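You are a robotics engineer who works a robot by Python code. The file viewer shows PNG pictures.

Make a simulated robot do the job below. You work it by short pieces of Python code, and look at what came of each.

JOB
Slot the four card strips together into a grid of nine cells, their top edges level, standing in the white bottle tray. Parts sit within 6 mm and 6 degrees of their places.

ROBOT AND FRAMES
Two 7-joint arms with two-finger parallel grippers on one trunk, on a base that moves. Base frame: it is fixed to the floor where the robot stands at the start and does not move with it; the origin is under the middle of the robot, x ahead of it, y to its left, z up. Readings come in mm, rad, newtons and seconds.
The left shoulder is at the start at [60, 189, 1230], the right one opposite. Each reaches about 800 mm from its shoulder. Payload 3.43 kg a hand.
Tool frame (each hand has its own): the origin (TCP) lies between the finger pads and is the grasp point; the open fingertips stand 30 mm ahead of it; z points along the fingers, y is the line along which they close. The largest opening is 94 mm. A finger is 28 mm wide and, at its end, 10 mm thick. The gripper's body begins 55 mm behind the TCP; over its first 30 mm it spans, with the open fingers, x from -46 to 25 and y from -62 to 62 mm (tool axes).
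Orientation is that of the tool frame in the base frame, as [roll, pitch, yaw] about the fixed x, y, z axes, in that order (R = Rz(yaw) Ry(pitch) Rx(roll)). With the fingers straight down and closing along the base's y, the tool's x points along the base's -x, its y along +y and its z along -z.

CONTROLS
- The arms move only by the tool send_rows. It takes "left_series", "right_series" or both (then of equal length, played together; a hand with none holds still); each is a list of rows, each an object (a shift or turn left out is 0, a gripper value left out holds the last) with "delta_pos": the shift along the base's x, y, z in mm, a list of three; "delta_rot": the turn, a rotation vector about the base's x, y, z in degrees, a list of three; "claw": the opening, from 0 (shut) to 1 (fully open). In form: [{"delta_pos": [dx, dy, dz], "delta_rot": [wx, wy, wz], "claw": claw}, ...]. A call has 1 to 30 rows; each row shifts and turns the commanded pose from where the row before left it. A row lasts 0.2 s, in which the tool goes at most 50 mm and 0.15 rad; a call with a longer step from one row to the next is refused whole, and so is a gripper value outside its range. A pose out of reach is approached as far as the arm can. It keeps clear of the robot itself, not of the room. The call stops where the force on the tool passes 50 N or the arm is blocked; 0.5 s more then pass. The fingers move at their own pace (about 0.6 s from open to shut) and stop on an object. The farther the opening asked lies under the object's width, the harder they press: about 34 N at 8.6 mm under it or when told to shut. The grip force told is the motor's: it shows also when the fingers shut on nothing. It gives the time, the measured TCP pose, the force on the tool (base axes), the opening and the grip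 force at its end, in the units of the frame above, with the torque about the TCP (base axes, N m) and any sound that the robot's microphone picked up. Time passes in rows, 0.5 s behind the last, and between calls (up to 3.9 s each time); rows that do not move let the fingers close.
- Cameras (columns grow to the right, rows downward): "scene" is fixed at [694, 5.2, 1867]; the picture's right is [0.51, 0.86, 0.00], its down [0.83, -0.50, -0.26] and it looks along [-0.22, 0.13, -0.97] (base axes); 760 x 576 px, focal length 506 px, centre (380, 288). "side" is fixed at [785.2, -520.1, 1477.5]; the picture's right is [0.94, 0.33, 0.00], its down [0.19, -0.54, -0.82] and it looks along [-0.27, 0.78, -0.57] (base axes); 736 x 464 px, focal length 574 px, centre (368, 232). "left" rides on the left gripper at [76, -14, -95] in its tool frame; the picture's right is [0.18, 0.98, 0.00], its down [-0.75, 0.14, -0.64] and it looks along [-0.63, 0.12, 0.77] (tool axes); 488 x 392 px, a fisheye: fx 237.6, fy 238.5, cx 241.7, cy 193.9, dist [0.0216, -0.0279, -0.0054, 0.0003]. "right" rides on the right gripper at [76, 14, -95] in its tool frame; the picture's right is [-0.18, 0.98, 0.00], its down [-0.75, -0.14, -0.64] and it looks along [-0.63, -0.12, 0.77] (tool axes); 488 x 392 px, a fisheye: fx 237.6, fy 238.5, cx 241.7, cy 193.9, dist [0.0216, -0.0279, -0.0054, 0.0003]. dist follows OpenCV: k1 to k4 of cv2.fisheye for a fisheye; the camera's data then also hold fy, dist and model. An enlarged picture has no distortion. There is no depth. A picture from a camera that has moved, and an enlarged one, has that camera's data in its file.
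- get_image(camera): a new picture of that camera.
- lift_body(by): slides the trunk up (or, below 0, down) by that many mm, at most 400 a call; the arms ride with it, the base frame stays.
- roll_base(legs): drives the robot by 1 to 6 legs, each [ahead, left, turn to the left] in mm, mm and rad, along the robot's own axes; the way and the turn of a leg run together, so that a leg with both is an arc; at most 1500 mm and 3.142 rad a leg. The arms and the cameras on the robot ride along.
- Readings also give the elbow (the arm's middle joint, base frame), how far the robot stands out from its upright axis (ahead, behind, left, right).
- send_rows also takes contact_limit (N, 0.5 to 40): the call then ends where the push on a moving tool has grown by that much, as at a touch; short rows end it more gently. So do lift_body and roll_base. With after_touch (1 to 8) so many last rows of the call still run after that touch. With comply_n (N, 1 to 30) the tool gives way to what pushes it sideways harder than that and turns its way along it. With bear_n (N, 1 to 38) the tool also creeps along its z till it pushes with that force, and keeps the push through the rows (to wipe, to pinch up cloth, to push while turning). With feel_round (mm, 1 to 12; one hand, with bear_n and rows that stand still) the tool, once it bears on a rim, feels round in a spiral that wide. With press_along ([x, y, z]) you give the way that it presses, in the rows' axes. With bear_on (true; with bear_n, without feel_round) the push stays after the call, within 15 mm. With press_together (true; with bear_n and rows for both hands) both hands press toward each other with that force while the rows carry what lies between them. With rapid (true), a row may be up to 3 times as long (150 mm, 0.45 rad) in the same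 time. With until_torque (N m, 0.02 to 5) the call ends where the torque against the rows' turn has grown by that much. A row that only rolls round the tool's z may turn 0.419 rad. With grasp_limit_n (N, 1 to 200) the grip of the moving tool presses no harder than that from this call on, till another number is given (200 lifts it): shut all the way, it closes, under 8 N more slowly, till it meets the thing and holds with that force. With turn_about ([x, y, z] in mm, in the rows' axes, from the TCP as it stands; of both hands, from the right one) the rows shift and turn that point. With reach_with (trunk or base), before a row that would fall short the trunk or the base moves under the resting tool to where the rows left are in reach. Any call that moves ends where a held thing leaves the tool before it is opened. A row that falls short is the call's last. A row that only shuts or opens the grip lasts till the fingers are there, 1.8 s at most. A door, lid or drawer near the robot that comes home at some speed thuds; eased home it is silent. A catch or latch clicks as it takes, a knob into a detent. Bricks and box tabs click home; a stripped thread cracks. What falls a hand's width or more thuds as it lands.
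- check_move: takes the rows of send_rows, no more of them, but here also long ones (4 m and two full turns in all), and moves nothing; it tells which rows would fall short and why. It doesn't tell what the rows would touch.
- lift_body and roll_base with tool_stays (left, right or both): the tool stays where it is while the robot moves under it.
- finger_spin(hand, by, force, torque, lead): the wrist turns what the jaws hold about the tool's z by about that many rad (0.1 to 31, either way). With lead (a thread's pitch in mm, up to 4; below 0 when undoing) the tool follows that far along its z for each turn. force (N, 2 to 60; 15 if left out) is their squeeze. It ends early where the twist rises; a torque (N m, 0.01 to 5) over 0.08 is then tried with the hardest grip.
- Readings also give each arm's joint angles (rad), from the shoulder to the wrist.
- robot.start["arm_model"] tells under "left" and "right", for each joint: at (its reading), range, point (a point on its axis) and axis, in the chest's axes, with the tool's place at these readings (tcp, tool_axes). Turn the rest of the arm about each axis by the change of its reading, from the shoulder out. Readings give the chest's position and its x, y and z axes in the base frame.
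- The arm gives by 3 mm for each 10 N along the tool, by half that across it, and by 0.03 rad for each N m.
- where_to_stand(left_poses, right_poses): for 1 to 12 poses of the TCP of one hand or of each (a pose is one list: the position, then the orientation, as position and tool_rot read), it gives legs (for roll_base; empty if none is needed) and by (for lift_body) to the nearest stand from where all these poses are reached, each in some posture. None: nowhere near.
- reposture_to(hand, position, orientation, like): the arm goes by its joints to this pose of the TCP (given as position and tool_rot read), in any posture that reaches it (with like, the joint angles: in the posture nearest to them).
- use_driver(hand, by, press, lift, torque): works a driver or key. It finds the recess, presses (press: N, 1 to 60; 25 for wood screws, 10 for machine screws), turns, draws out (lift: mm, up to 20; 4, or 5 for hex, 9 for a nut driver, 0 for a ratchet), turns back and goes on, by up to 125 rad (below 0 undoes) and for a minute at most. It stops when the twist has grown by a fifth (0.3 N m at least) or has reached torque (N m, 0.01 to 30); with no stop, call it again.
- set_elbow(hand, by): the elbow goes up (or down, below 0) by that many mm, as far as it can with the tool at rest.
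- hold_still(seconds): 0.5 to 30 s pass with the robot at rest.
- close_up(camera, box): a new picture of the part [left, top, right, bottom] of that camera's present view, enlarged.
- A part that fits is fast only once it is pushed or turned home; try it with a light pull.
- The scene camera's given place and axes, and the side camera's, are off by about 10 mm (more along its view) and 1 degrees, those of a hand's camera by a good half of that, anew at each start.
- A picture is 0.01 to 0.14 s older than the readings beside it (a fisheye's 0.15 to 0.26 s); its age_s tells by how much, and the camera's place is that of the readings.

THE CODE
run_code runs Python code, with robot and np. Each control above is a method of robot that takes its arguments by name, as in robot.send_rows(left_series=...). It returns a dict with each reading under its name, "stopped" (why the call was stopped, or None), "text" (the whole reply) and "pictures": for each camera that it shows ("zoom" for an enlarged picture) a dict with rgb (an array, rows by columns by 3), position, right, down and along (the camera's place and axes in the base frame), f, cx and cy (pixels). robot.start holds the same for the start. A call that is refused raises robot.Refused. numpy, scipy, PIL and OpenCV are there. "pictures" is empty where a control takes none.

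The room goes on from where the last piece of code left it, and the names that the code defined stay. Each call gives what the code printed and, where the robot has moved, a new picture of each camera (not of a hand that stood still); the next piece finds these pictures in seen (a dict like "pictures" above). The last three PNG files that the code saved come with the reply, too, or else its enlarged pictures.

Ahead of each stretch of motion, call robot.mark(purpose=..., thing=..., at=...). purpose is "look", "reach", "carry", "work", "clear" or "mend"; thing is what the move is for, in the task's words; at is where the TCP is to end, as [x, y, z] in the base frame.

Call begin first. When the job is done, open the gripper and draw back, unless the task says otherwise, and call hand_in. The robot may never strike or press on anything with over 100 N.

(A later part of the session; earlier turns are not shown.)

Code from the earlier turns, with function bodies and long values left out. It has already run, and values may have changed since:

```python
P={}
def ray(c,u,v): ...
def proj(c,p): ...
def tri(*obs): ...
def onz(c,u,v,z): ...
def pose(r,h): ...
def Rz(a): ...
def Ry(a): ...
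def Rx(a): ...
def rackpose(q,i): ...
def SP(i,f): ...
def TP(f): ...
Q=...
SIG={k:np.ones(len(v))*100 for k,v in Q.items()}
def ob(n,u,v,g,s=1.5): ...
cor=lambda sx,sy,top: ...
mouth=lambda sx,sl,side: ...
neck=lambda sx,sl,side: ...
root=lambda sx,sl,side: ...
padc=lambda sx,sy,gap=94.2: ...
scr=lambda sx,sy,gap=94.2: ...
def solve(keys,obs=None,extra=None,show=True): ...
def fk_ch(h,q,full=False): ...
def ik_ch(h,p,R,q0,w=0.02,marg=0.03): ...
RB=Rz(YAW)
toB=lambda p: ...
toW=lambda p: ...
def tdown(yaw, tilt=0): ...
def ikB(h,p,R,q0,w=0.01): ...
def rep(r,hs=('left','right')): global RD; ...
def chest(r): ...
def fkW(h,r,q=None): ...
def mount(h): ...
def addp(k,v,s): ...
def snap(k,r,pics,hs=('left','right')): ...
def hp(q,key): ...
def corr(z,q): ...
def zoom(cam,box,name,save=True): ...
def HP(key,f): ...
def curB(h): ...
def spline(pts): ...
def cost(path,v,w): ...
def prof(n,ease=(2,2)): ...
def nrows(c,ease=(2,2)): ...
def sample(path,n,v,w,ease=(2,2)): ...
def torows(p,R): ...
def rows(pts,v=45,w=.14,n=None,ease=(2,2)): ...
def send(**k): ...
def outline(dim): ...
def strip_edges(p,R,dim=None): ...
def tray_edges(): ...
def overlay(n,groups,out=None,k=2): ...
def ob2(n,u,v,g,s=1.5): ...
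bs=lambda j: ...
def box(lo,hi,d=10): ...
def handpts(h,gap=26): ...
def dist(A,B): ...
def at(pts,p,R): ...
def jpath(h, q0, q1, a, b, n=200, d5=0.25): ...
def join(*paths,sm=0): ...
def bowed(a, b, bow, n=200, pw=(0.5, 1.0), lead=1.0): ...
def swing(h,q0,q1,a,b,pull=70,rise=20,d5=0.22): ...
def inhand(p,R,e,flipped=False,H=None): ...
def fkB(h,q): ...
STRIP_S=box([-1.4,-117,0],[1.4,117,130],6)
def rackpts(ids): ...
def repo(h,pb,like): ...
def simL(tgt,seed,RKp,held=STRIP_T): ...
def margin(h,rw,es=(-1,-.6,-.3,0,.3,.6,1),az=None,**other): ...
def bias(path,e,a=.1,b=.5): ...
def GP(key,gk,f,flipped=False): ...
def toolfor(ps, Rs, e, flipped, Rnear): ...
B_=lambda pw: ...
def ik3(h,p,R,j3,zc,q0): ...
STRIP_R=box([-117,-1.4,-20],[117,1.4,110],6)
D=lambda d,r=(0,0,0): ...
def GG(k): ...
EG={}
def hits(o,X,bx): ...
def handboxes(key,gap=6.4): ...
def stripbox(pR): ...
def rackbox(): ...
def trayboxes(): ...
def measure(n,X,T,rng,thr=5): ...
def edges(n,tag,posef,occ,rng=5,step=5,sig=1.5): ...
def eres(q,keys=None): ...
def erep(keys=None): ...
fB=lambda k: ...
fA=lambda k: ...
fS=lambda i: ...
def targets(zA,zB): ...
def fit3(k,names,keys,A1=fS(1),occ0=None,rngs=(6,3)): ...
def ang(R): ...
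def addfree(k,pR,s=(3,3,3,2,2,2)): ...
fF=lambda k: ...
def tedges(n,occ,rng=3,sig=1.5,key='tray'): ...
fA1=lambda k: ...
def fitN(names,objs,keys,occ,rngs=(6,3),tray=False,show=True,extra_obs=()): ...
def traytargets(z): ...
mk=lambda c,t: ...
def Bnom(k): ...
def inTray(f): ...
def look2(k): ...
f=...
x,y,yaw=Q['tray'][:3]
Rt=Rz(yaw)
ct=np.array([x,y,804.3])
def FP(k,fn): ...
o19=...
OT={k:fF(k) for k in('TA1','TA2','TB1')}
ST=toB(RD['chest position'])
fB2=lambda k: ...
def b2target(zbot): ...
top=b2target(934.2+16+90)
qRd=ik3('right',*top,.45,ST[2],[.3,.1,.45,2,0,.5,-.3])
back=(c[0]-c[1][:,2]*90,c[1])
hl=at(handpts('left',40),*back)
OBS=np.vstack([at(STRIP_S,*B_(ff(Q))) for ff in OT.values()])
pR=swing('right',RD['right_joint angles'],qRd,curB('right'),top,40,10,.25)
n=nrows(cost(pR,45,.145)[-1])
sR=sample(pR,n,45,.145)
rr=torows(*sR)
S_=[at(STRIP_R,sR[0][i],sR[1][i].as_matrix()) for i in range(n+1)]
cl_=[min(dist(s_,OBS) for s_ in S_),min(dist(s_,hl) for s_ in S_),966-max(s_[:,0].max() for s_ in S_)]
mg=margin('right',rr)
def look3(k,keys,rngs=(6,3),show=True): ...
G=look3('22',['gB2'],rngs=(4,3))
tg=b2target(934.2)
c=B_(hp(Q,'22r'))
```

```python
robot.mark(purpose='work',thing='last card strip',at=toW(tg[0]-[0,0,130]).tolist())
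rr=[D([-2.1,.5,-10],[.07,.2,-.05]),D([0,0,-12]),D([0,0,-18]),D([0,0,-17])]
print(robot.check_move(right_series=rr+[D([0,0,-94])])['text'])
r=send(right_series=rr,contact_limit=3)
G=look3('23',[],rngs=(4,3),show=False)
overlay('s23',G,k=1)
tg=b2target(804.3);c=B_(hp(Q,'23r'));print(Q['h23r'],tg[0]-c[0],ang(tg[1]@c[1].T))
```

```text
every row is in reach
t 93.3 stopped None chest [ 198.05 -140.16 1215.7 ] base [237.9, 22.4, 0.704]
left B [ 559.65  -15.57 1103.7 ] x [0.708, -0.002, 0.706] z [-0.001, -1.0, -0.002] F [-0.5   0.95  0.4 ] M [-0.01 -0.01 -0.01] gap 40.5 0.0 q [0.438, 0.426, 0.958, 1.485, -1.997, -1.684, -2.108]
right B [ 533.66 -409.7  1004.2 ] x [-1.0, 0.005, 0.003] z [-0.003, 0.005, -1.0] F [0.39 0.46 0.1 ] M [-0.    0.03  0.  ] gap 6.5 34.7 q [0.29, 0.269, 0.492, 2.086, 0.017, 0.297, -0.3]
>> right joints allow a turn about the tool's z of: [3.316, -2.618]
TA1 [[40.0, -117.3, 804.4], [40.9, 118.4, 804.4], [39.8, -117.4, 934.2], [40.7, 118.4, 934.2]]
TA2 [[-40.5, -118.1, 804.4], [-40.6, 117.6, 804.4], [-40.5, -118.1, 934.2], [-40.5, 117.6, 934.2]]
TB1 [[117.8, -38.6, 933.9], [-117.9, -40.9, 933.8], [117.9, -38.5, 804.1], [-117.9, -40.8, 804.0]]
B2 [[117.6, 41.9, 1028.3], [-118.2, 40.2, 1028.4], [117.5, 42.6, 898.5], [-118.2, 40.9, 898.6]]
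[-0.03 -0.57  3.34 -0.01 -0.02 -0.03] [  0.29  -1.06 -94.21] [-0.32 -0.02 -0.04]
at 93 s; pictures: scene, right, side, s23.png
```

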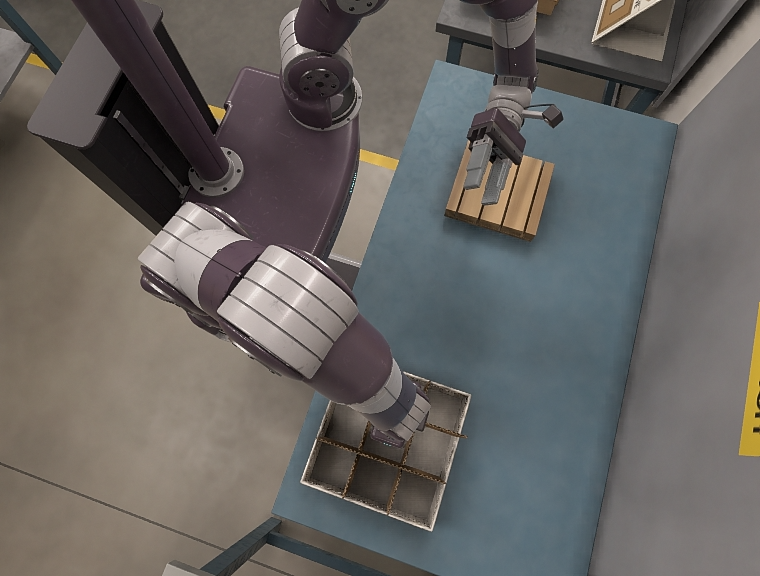

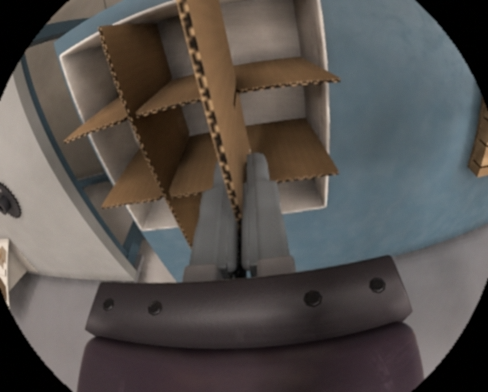

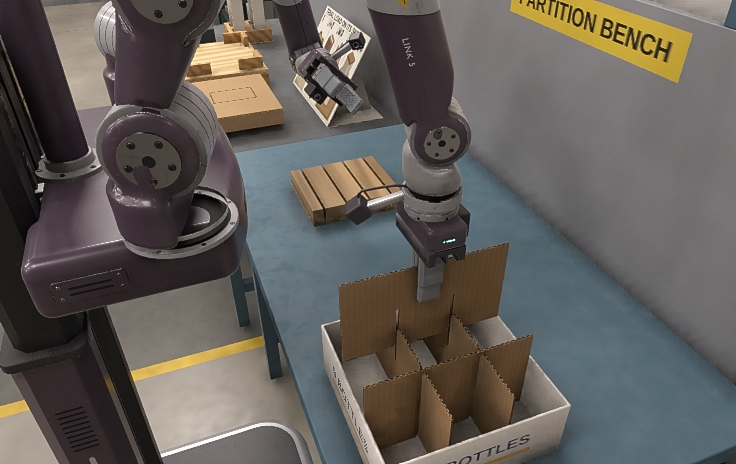

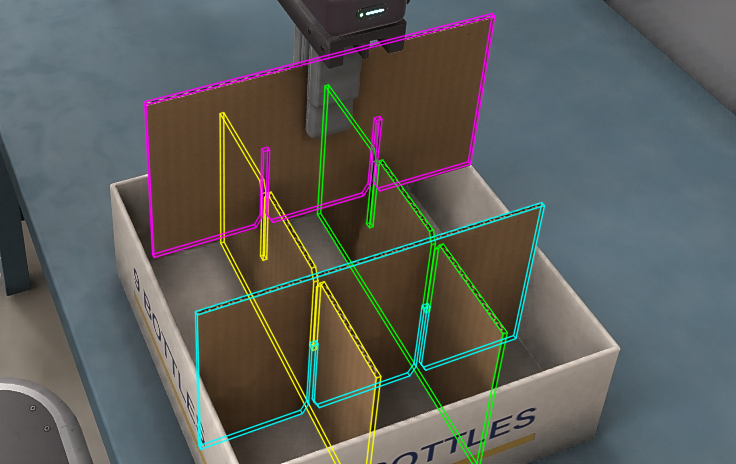

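```python
OO=dict(OT,B2=fB2('23r'))
fitN([a+'23' for a in 'scrl'],OO,['h23l','h23r','TA1','TA2','TB1'],lambda:handboxes('23l',40)+handboxes('23r'),tray=True,rngs=(3,2))
for t,ff in OO.items():print(t,inTray(ff).round(1).tolist())
tg=b2target(804.3);c=B_(hp(Q,'23r'));print(tg[0]-c[0],ang(tg[1]@c[1].T))
zoom('side',[380,285,480,365],'s23b');zoom('right',[215,55,295,135],'r23b')
```

```text
h23l [-0.3  -0.26 -0.31  0.01  0.01 -0.04] +- [0.41 0.41 0.39 0.05 0.05 0.05]
h23r [-0.07 -0.49  3.1  -0.02 -0.01 -0.03] +- [0.1  0.14 0.18 0.05 0.04 0.04]
TA1 [-0.    0.71 -0.46  0.02 -0.16 -0.23] +- [0.17 0.31 0.32 0.09 0.1  0.07]
TA2 [-0.26  0.2  -0.   -0.02  0.13 -0.07] +- [0.15 0.37 0.39 0.1  0.09 0.06]
TB1 [-0.03  0.37 -0.55  0.12  0.02  0.6 ] +- [0.15 0.11 0.2  0.07 0.08 0.05]
rms 0
('s23', 'TA1') 44 med |e| 1.34 in 0.41
('s23', 'TA2') 26 med |e| 0.20 in 0.92
('s23', 'TB1') 96 med |e| 0.32 in 0.82
('s23', 'B2') 123 med |e| 0.64 in 0.56
('s23', 'tray') 50 med |e| 0.16 in 1.00
('c23', 'TA1') 45 med |e| 0.19 in 1.00
('c23', 'TA2') 46 med |e| 0.23 in 0.89
('c23', 'TB1') 125 med |e| 0.17 in 0.88
('c23', 'B2') 38 med |e| 0.55 in 0.97
('c23', 'tray') 105 med |e| 0.26 in 1.00
('r23', 'TA1') 82 med |e| 0.25 in 0.87
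('r23', 'TA2') 84 med |e| 0.20 in 1.00
('r23', 'TB1') 63 med |e| 0.44 in 0.87
('r23', 'B2') 43 med |e| 0.22 in 0.98
('r23', 'tray') 90 med |e| 0.52 in 1.00
('l23', 'TA1') 25 med |e| 0.24 in 0.72
('l23', 'TA2') 3 med |e| 0.33 in 1.00
('l23', 'TB1') 36 med |e| 0.23 in 1.00
('l23', 'B2') 98 med |e| 0.27 in 0.99
('l23', 'tray') 34 med |e| 0.17 in 1.00
TA1 [[39.9, -117.2, 803.8], [40.9, 118.6, 803.9], [39.5, -117.2, 933.6], [40.5, 118.5, 933.7]]
TA2 [[-40.8, -117.7, 804.3], [-40.5, 118.1, 804.3], [-40.5, -117.6, 934.1], [-40.2, 118.1, 934.1]]
TB1 [[117.8, -38.4, 933.5], [-117.9, -40.9, 933.6], [117.8, -38.1, 803.7], [-118.0, -40.6, 803.8]]
B2 [[117.6, 42.0, 1028.0], [-118.1, 40.3, 1028.2], [117.5, 42.7, 898.2], [-118.2, 41.0, 898.4]]
[  0.26  -0.81 -93.98] [-0.32 -0.04 -0.19]
at 93 s; pictures: s23b.png, r23b.png
```

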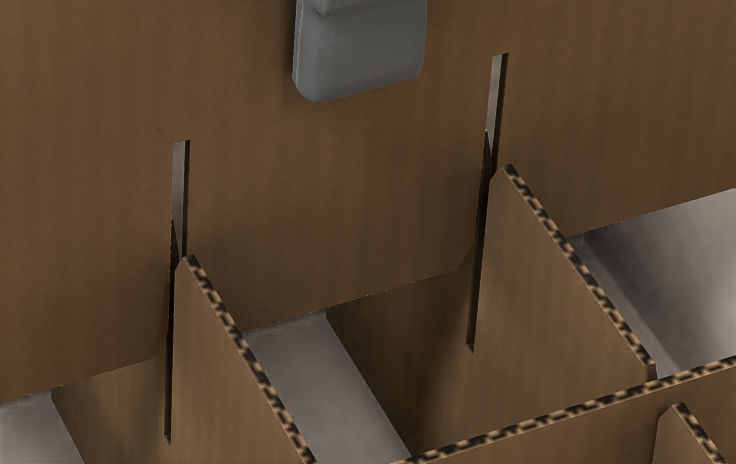

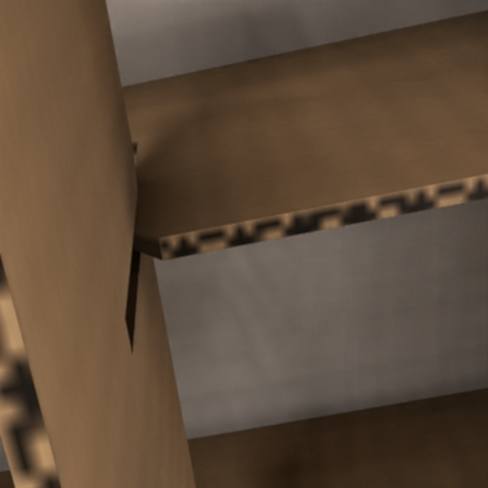

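```python
rr=[D([.25,-.9,-4],[-.22,0,-.1])]+[D([0,0,-d]) for d in(10,15,20,20,15,3,2,2,1.5,1.5,1.2,1)]
r=send(right_series=rr,contact_limit=3)
G=look3('24',['TA1','TA2','TB1'],rngs=(4,3),show=False)
overlay('s24',G)
tg=b2target(804.3);c=B_(hp(Q,'24r'));print(Q['h24r'],tg[0]-c[0],ang(tg[1]@c[1].T))
```

```text
t 98.3 stopped stopped in row 12 (right hand): the force on the tool changed by as much as was asked; the commanded pose now lies on the row's line, as far along as the tool got chest [ 198.13 -140.23 1215.6 ] base [237.9, 22.4, 0.704]
left B [ 559.73  -15.64 1103.6 ] x [0.708, -0.002, 0.706] z [-0.001, -1.0, -0.002] F [0.03 0.5  0.6 ] M [ 0.   -0.01  0.  ] gap 40.5 0.1 q [0.438, 0.426, 0.958, 1.485, -1.997, -1.684, -2.11]
right B [ 532.8  -413.82  913.2 ] x [-1.0, 0.005, 0.002] z [-0.002, -0.003, -1.0] F [-0.06 -0.08 -0.4 ] M [-0.    0.03  0.01] gap 6.5 34.1 q [0.291, 0.522, 0.623, 1.937, -0.04, 0.058, -0.246]
>> right joints allow a turn about the tool's z of: [6.109, -5.585]
>> stopped in row 12 (right hand): the force on the tool changed by as much as was asked; the commanded pose now lies on the row's line, as far along as the tool got
TA1 [[39.9, -118.0, 804.6], [40.6, 117.8, 804.5], [39.7, -117.9, 934.4], [40.3, 117.8, 934.3]]
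TA2 [[-41.0, -118.4, 804.4], [-39.2, 117.3, 804.2], [-40.9, -118.3, 934.2], [-39.1, 117.4, 934.1]]
TB1 [[118.3, -38.7, 934.0], [-117.5, -41.0, 933.6], [118.4, -38.2, 804.2], [-117.3, -40.6, 803.8]]
B2 [[117.8, 40.2, 933.6], [-117.9, 38.5, 933.6], [117.8, 40.1, 803.8], [-117.9, 38.4, 803.8]]
[ 0.18  0.2  -0.6  -0.02  0.03 -0.  ] [0.16 0.36 0.47] [ 0.06  0.01 -0.2 ]
at 98 s; pictures: scene, right, side, s24.png
```

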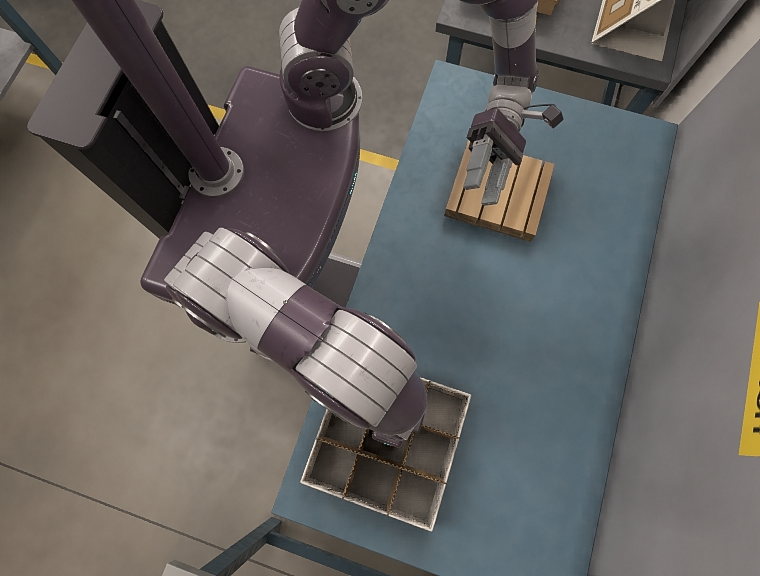

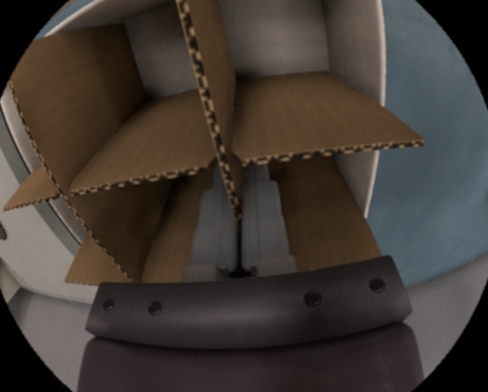

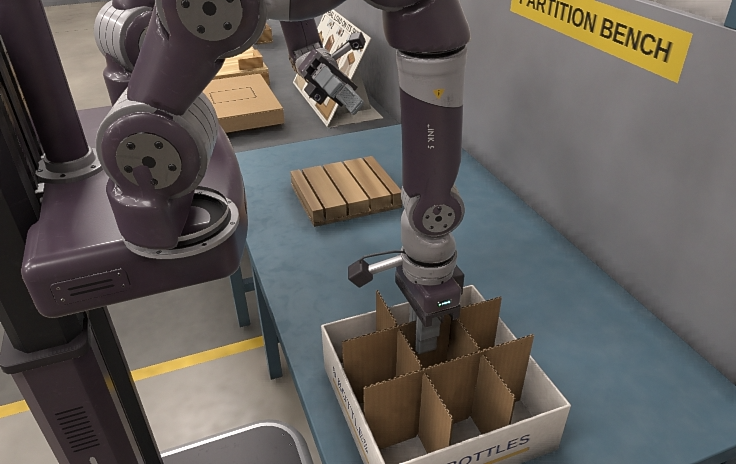

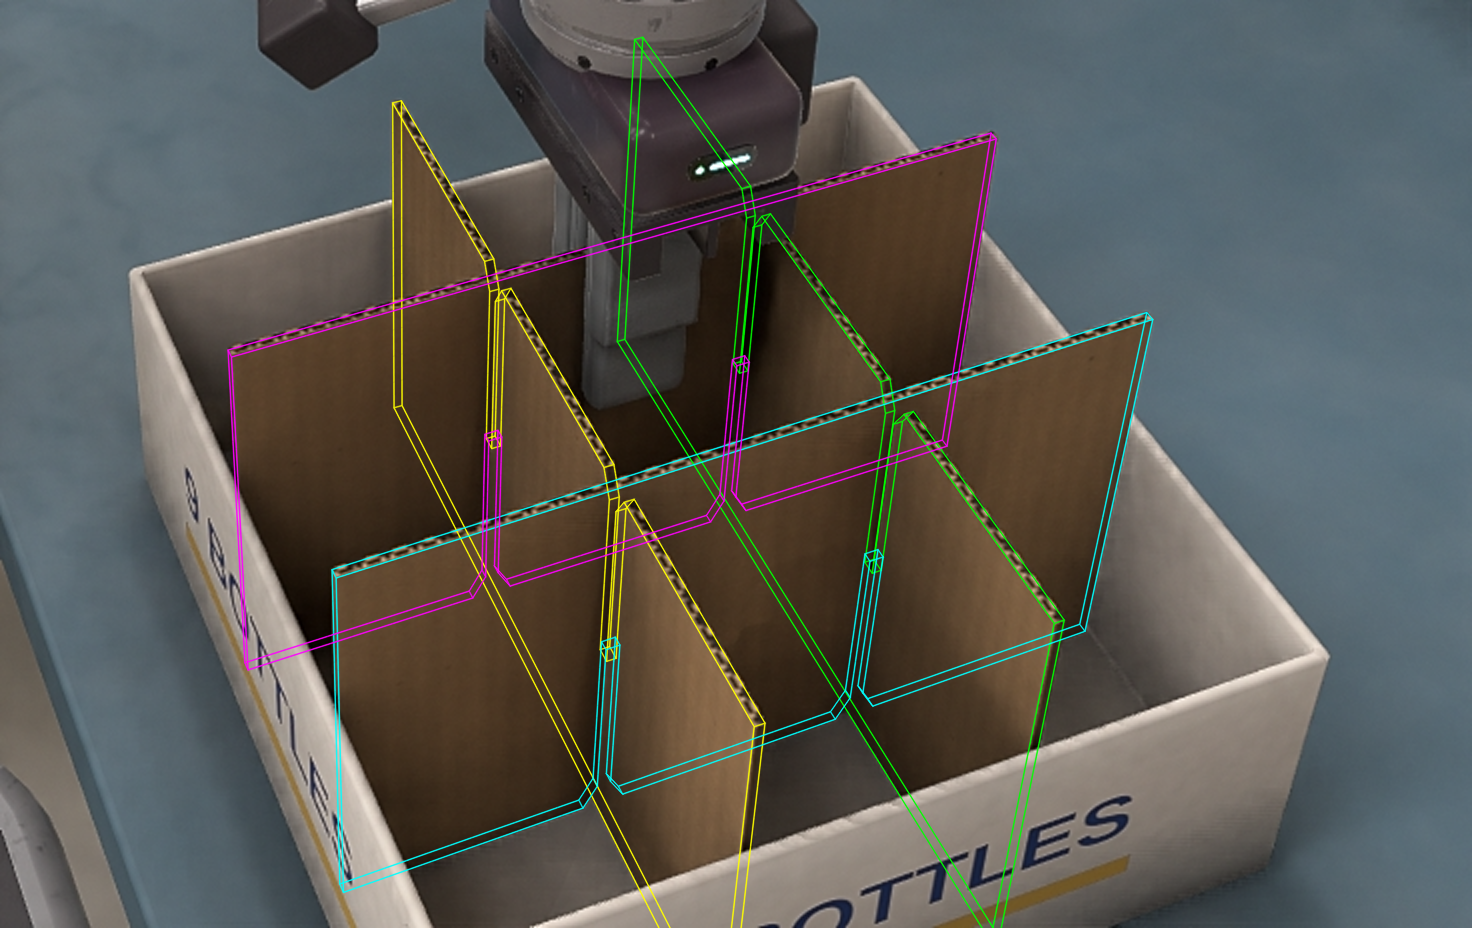

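```python
robot.mark(purpose='clear',thing='grid of card strips',at=toW(curB('right')[0]+[0,0,180]).tolist())
r=send(right_series=[dict(claw=40/94)])
rep(robot.lift_body(by=180))
snap('25',RD,None)
addfree('TB2',fB2('24r')(Q),(2,2,3,2,2,2))
for k in OT:SIG[k]=np.array([3,3,3,2,2,2.])
OF=dict(OT,TB2=fF('TB2'));tray0=Q['tray'].copy()
zoom('side',[315,270,580,462],'s25');zoom('scene',[295,350,490,535],'c25');zoom('right',[95,5,325,205],'r25')
fitN(['s25','c25','r25'],OF,['h25r','tray']+list(OF),lambda:handboxes('25r',40),tray=True,rngs=(4,2),show=False)
for t,ff in OF.items():print(t,inTray(ff).round(1).tolist())
print('tray moved',Q['tray']-tray0)
```

```text
t 98.9 stopped None chest [ 198.11 -140.08 1215.7 ] base [237.9, 22.4, 0.704]
left B [ 559.57  -15.51 1103.7 ] x [0.708, -0.002, 0.706] z [-0.001, -1.0, -0.002] F [0.42 0.03 0.6 ] M [-0.04 -0.03  0.02] gap 40.5 0.1 q [0.438, 0.426, 0.958, 1.485, -1.997, -1.684, -2.11]
right B [ 533.75 -411.61  914.2 ] x [-1.0, 0.005, 0.002] z [-0.002, -0.003, -1.0] F [ 0.05 -0.56 -0.2 ] M [ 0.01  0.04 -0.03] gap 40.3 0.1 q [0.29, 0.52, 0.625, 1.937, -0.044, 0.058, -0.241]
>> right joints allow a turn about the tool's z of: [6.109, -5.585]
t 101.6 stopped None chest [ 198.04 -140.94 1393.2 ] base [238.0, 22.4, 0.704]
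left B [ 560.59  -14.93 1283.3 ] x [0.708, -0.002, 0.706] z [-0.001, -1.0, -0.002] F [-1.28  0.04  0.2 ] M [-0.02 -0.01 -0.03] gap 40.5 0.0 q [0.438, 0.426, 0.949, 1.496, -1.997, -1.684, -2.11]
right B [ 534.68 -412.53 1093.4 ] x [-1.0, 0.005, 0.002] z [-0.002, -0.005, -1.0] F [ 0.69 -1.5   0.4 ] M [-0.05 -0.04  0.03] gap 40.3 0.0 q [0.29, 0.52, 0.616, 1.946, -0.044, 0.059, -0.241]
TA1 [[39.8, -117.2, 804.9], [41.5, 118.5, 803.4], [39.5, -116.4, 934.7], [41.2, 119.3, 933.2]]
TA2 [[-40.8, -118.1, 805.0], [-39.2, 117.6, 803.8], [-40.6, -117.5, 934.8], [-39.0, 118.3, 933.6]]
TB1 [[118.2, -38.7, 934.0], [-117.5, -41.1, 933.8], [118.4, -38.2, 804.2], [-117.4, -40.6, 804.0]]
TB2 [[118.0, 40.1, 933.5], [-117.7, 38.5, 932.8], [118.4, 40.3, 803.7], [-117.3, 38.7, 803.0]]
tray moved [-0.04 -0.01 -0.01  0.15 -0.09 21.83 -0.06]
at 102 s; pictures: scene, right, left, side, s25.png, c25.png, r25.png
```

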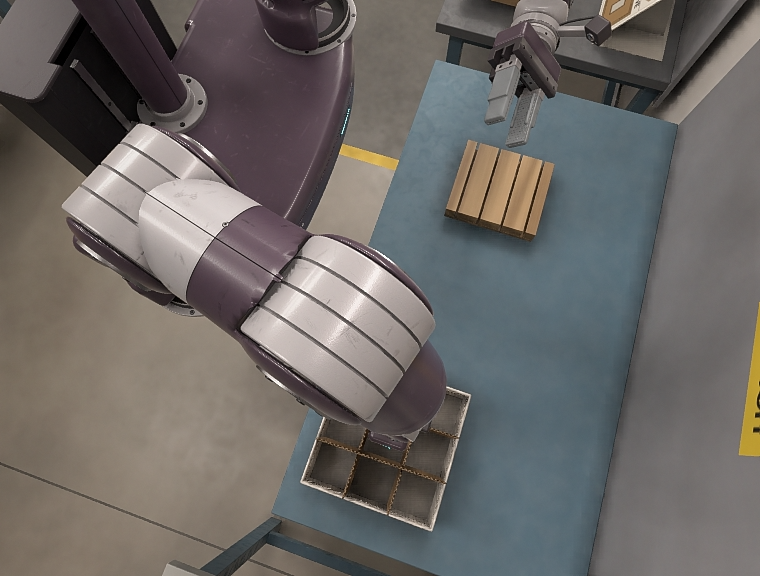

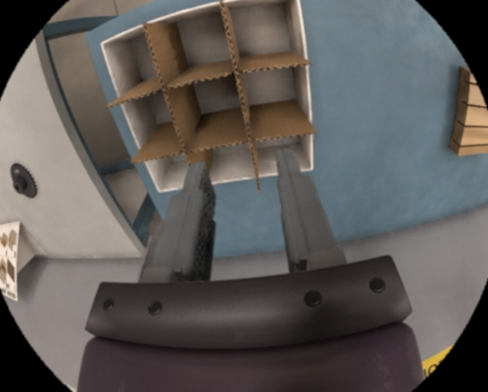

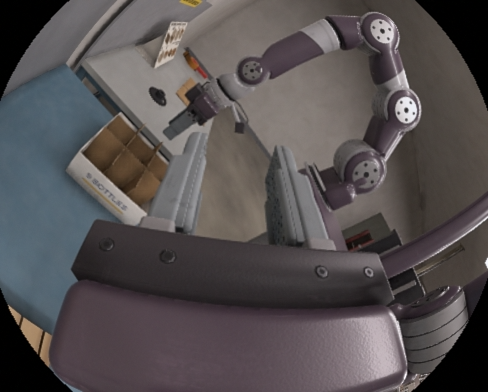

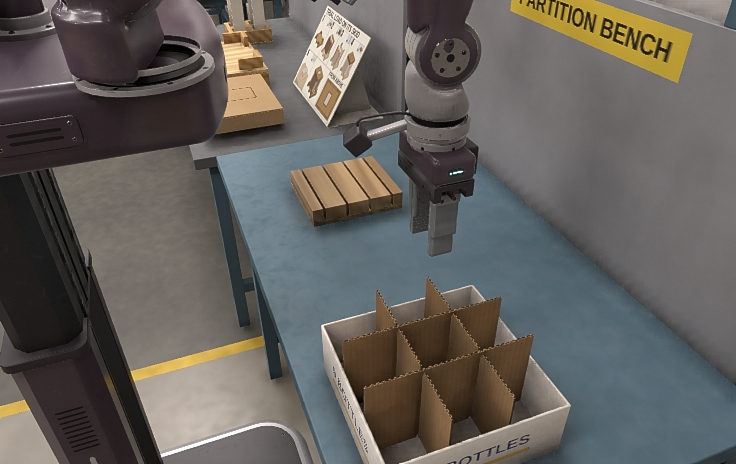

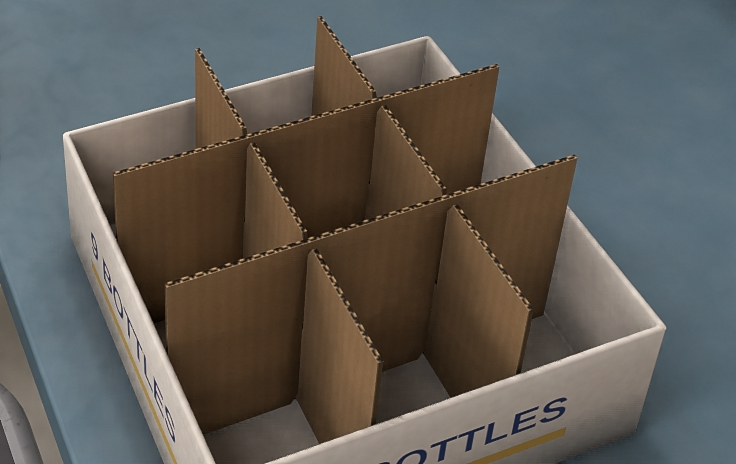

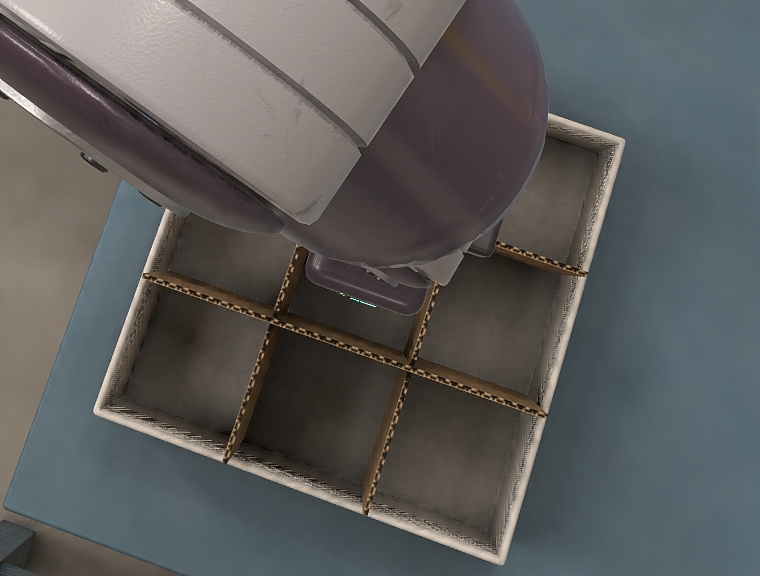

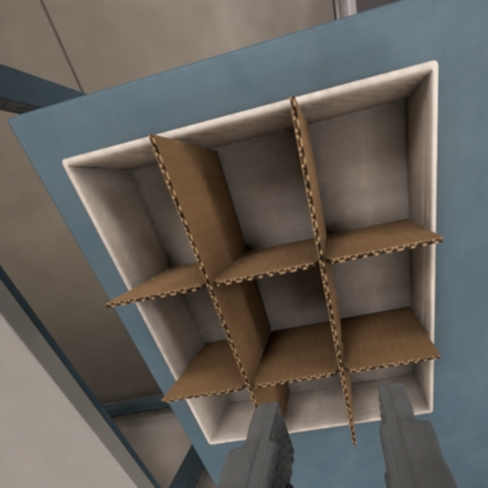

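Request:
hand_in()

```text
Handed in.
```

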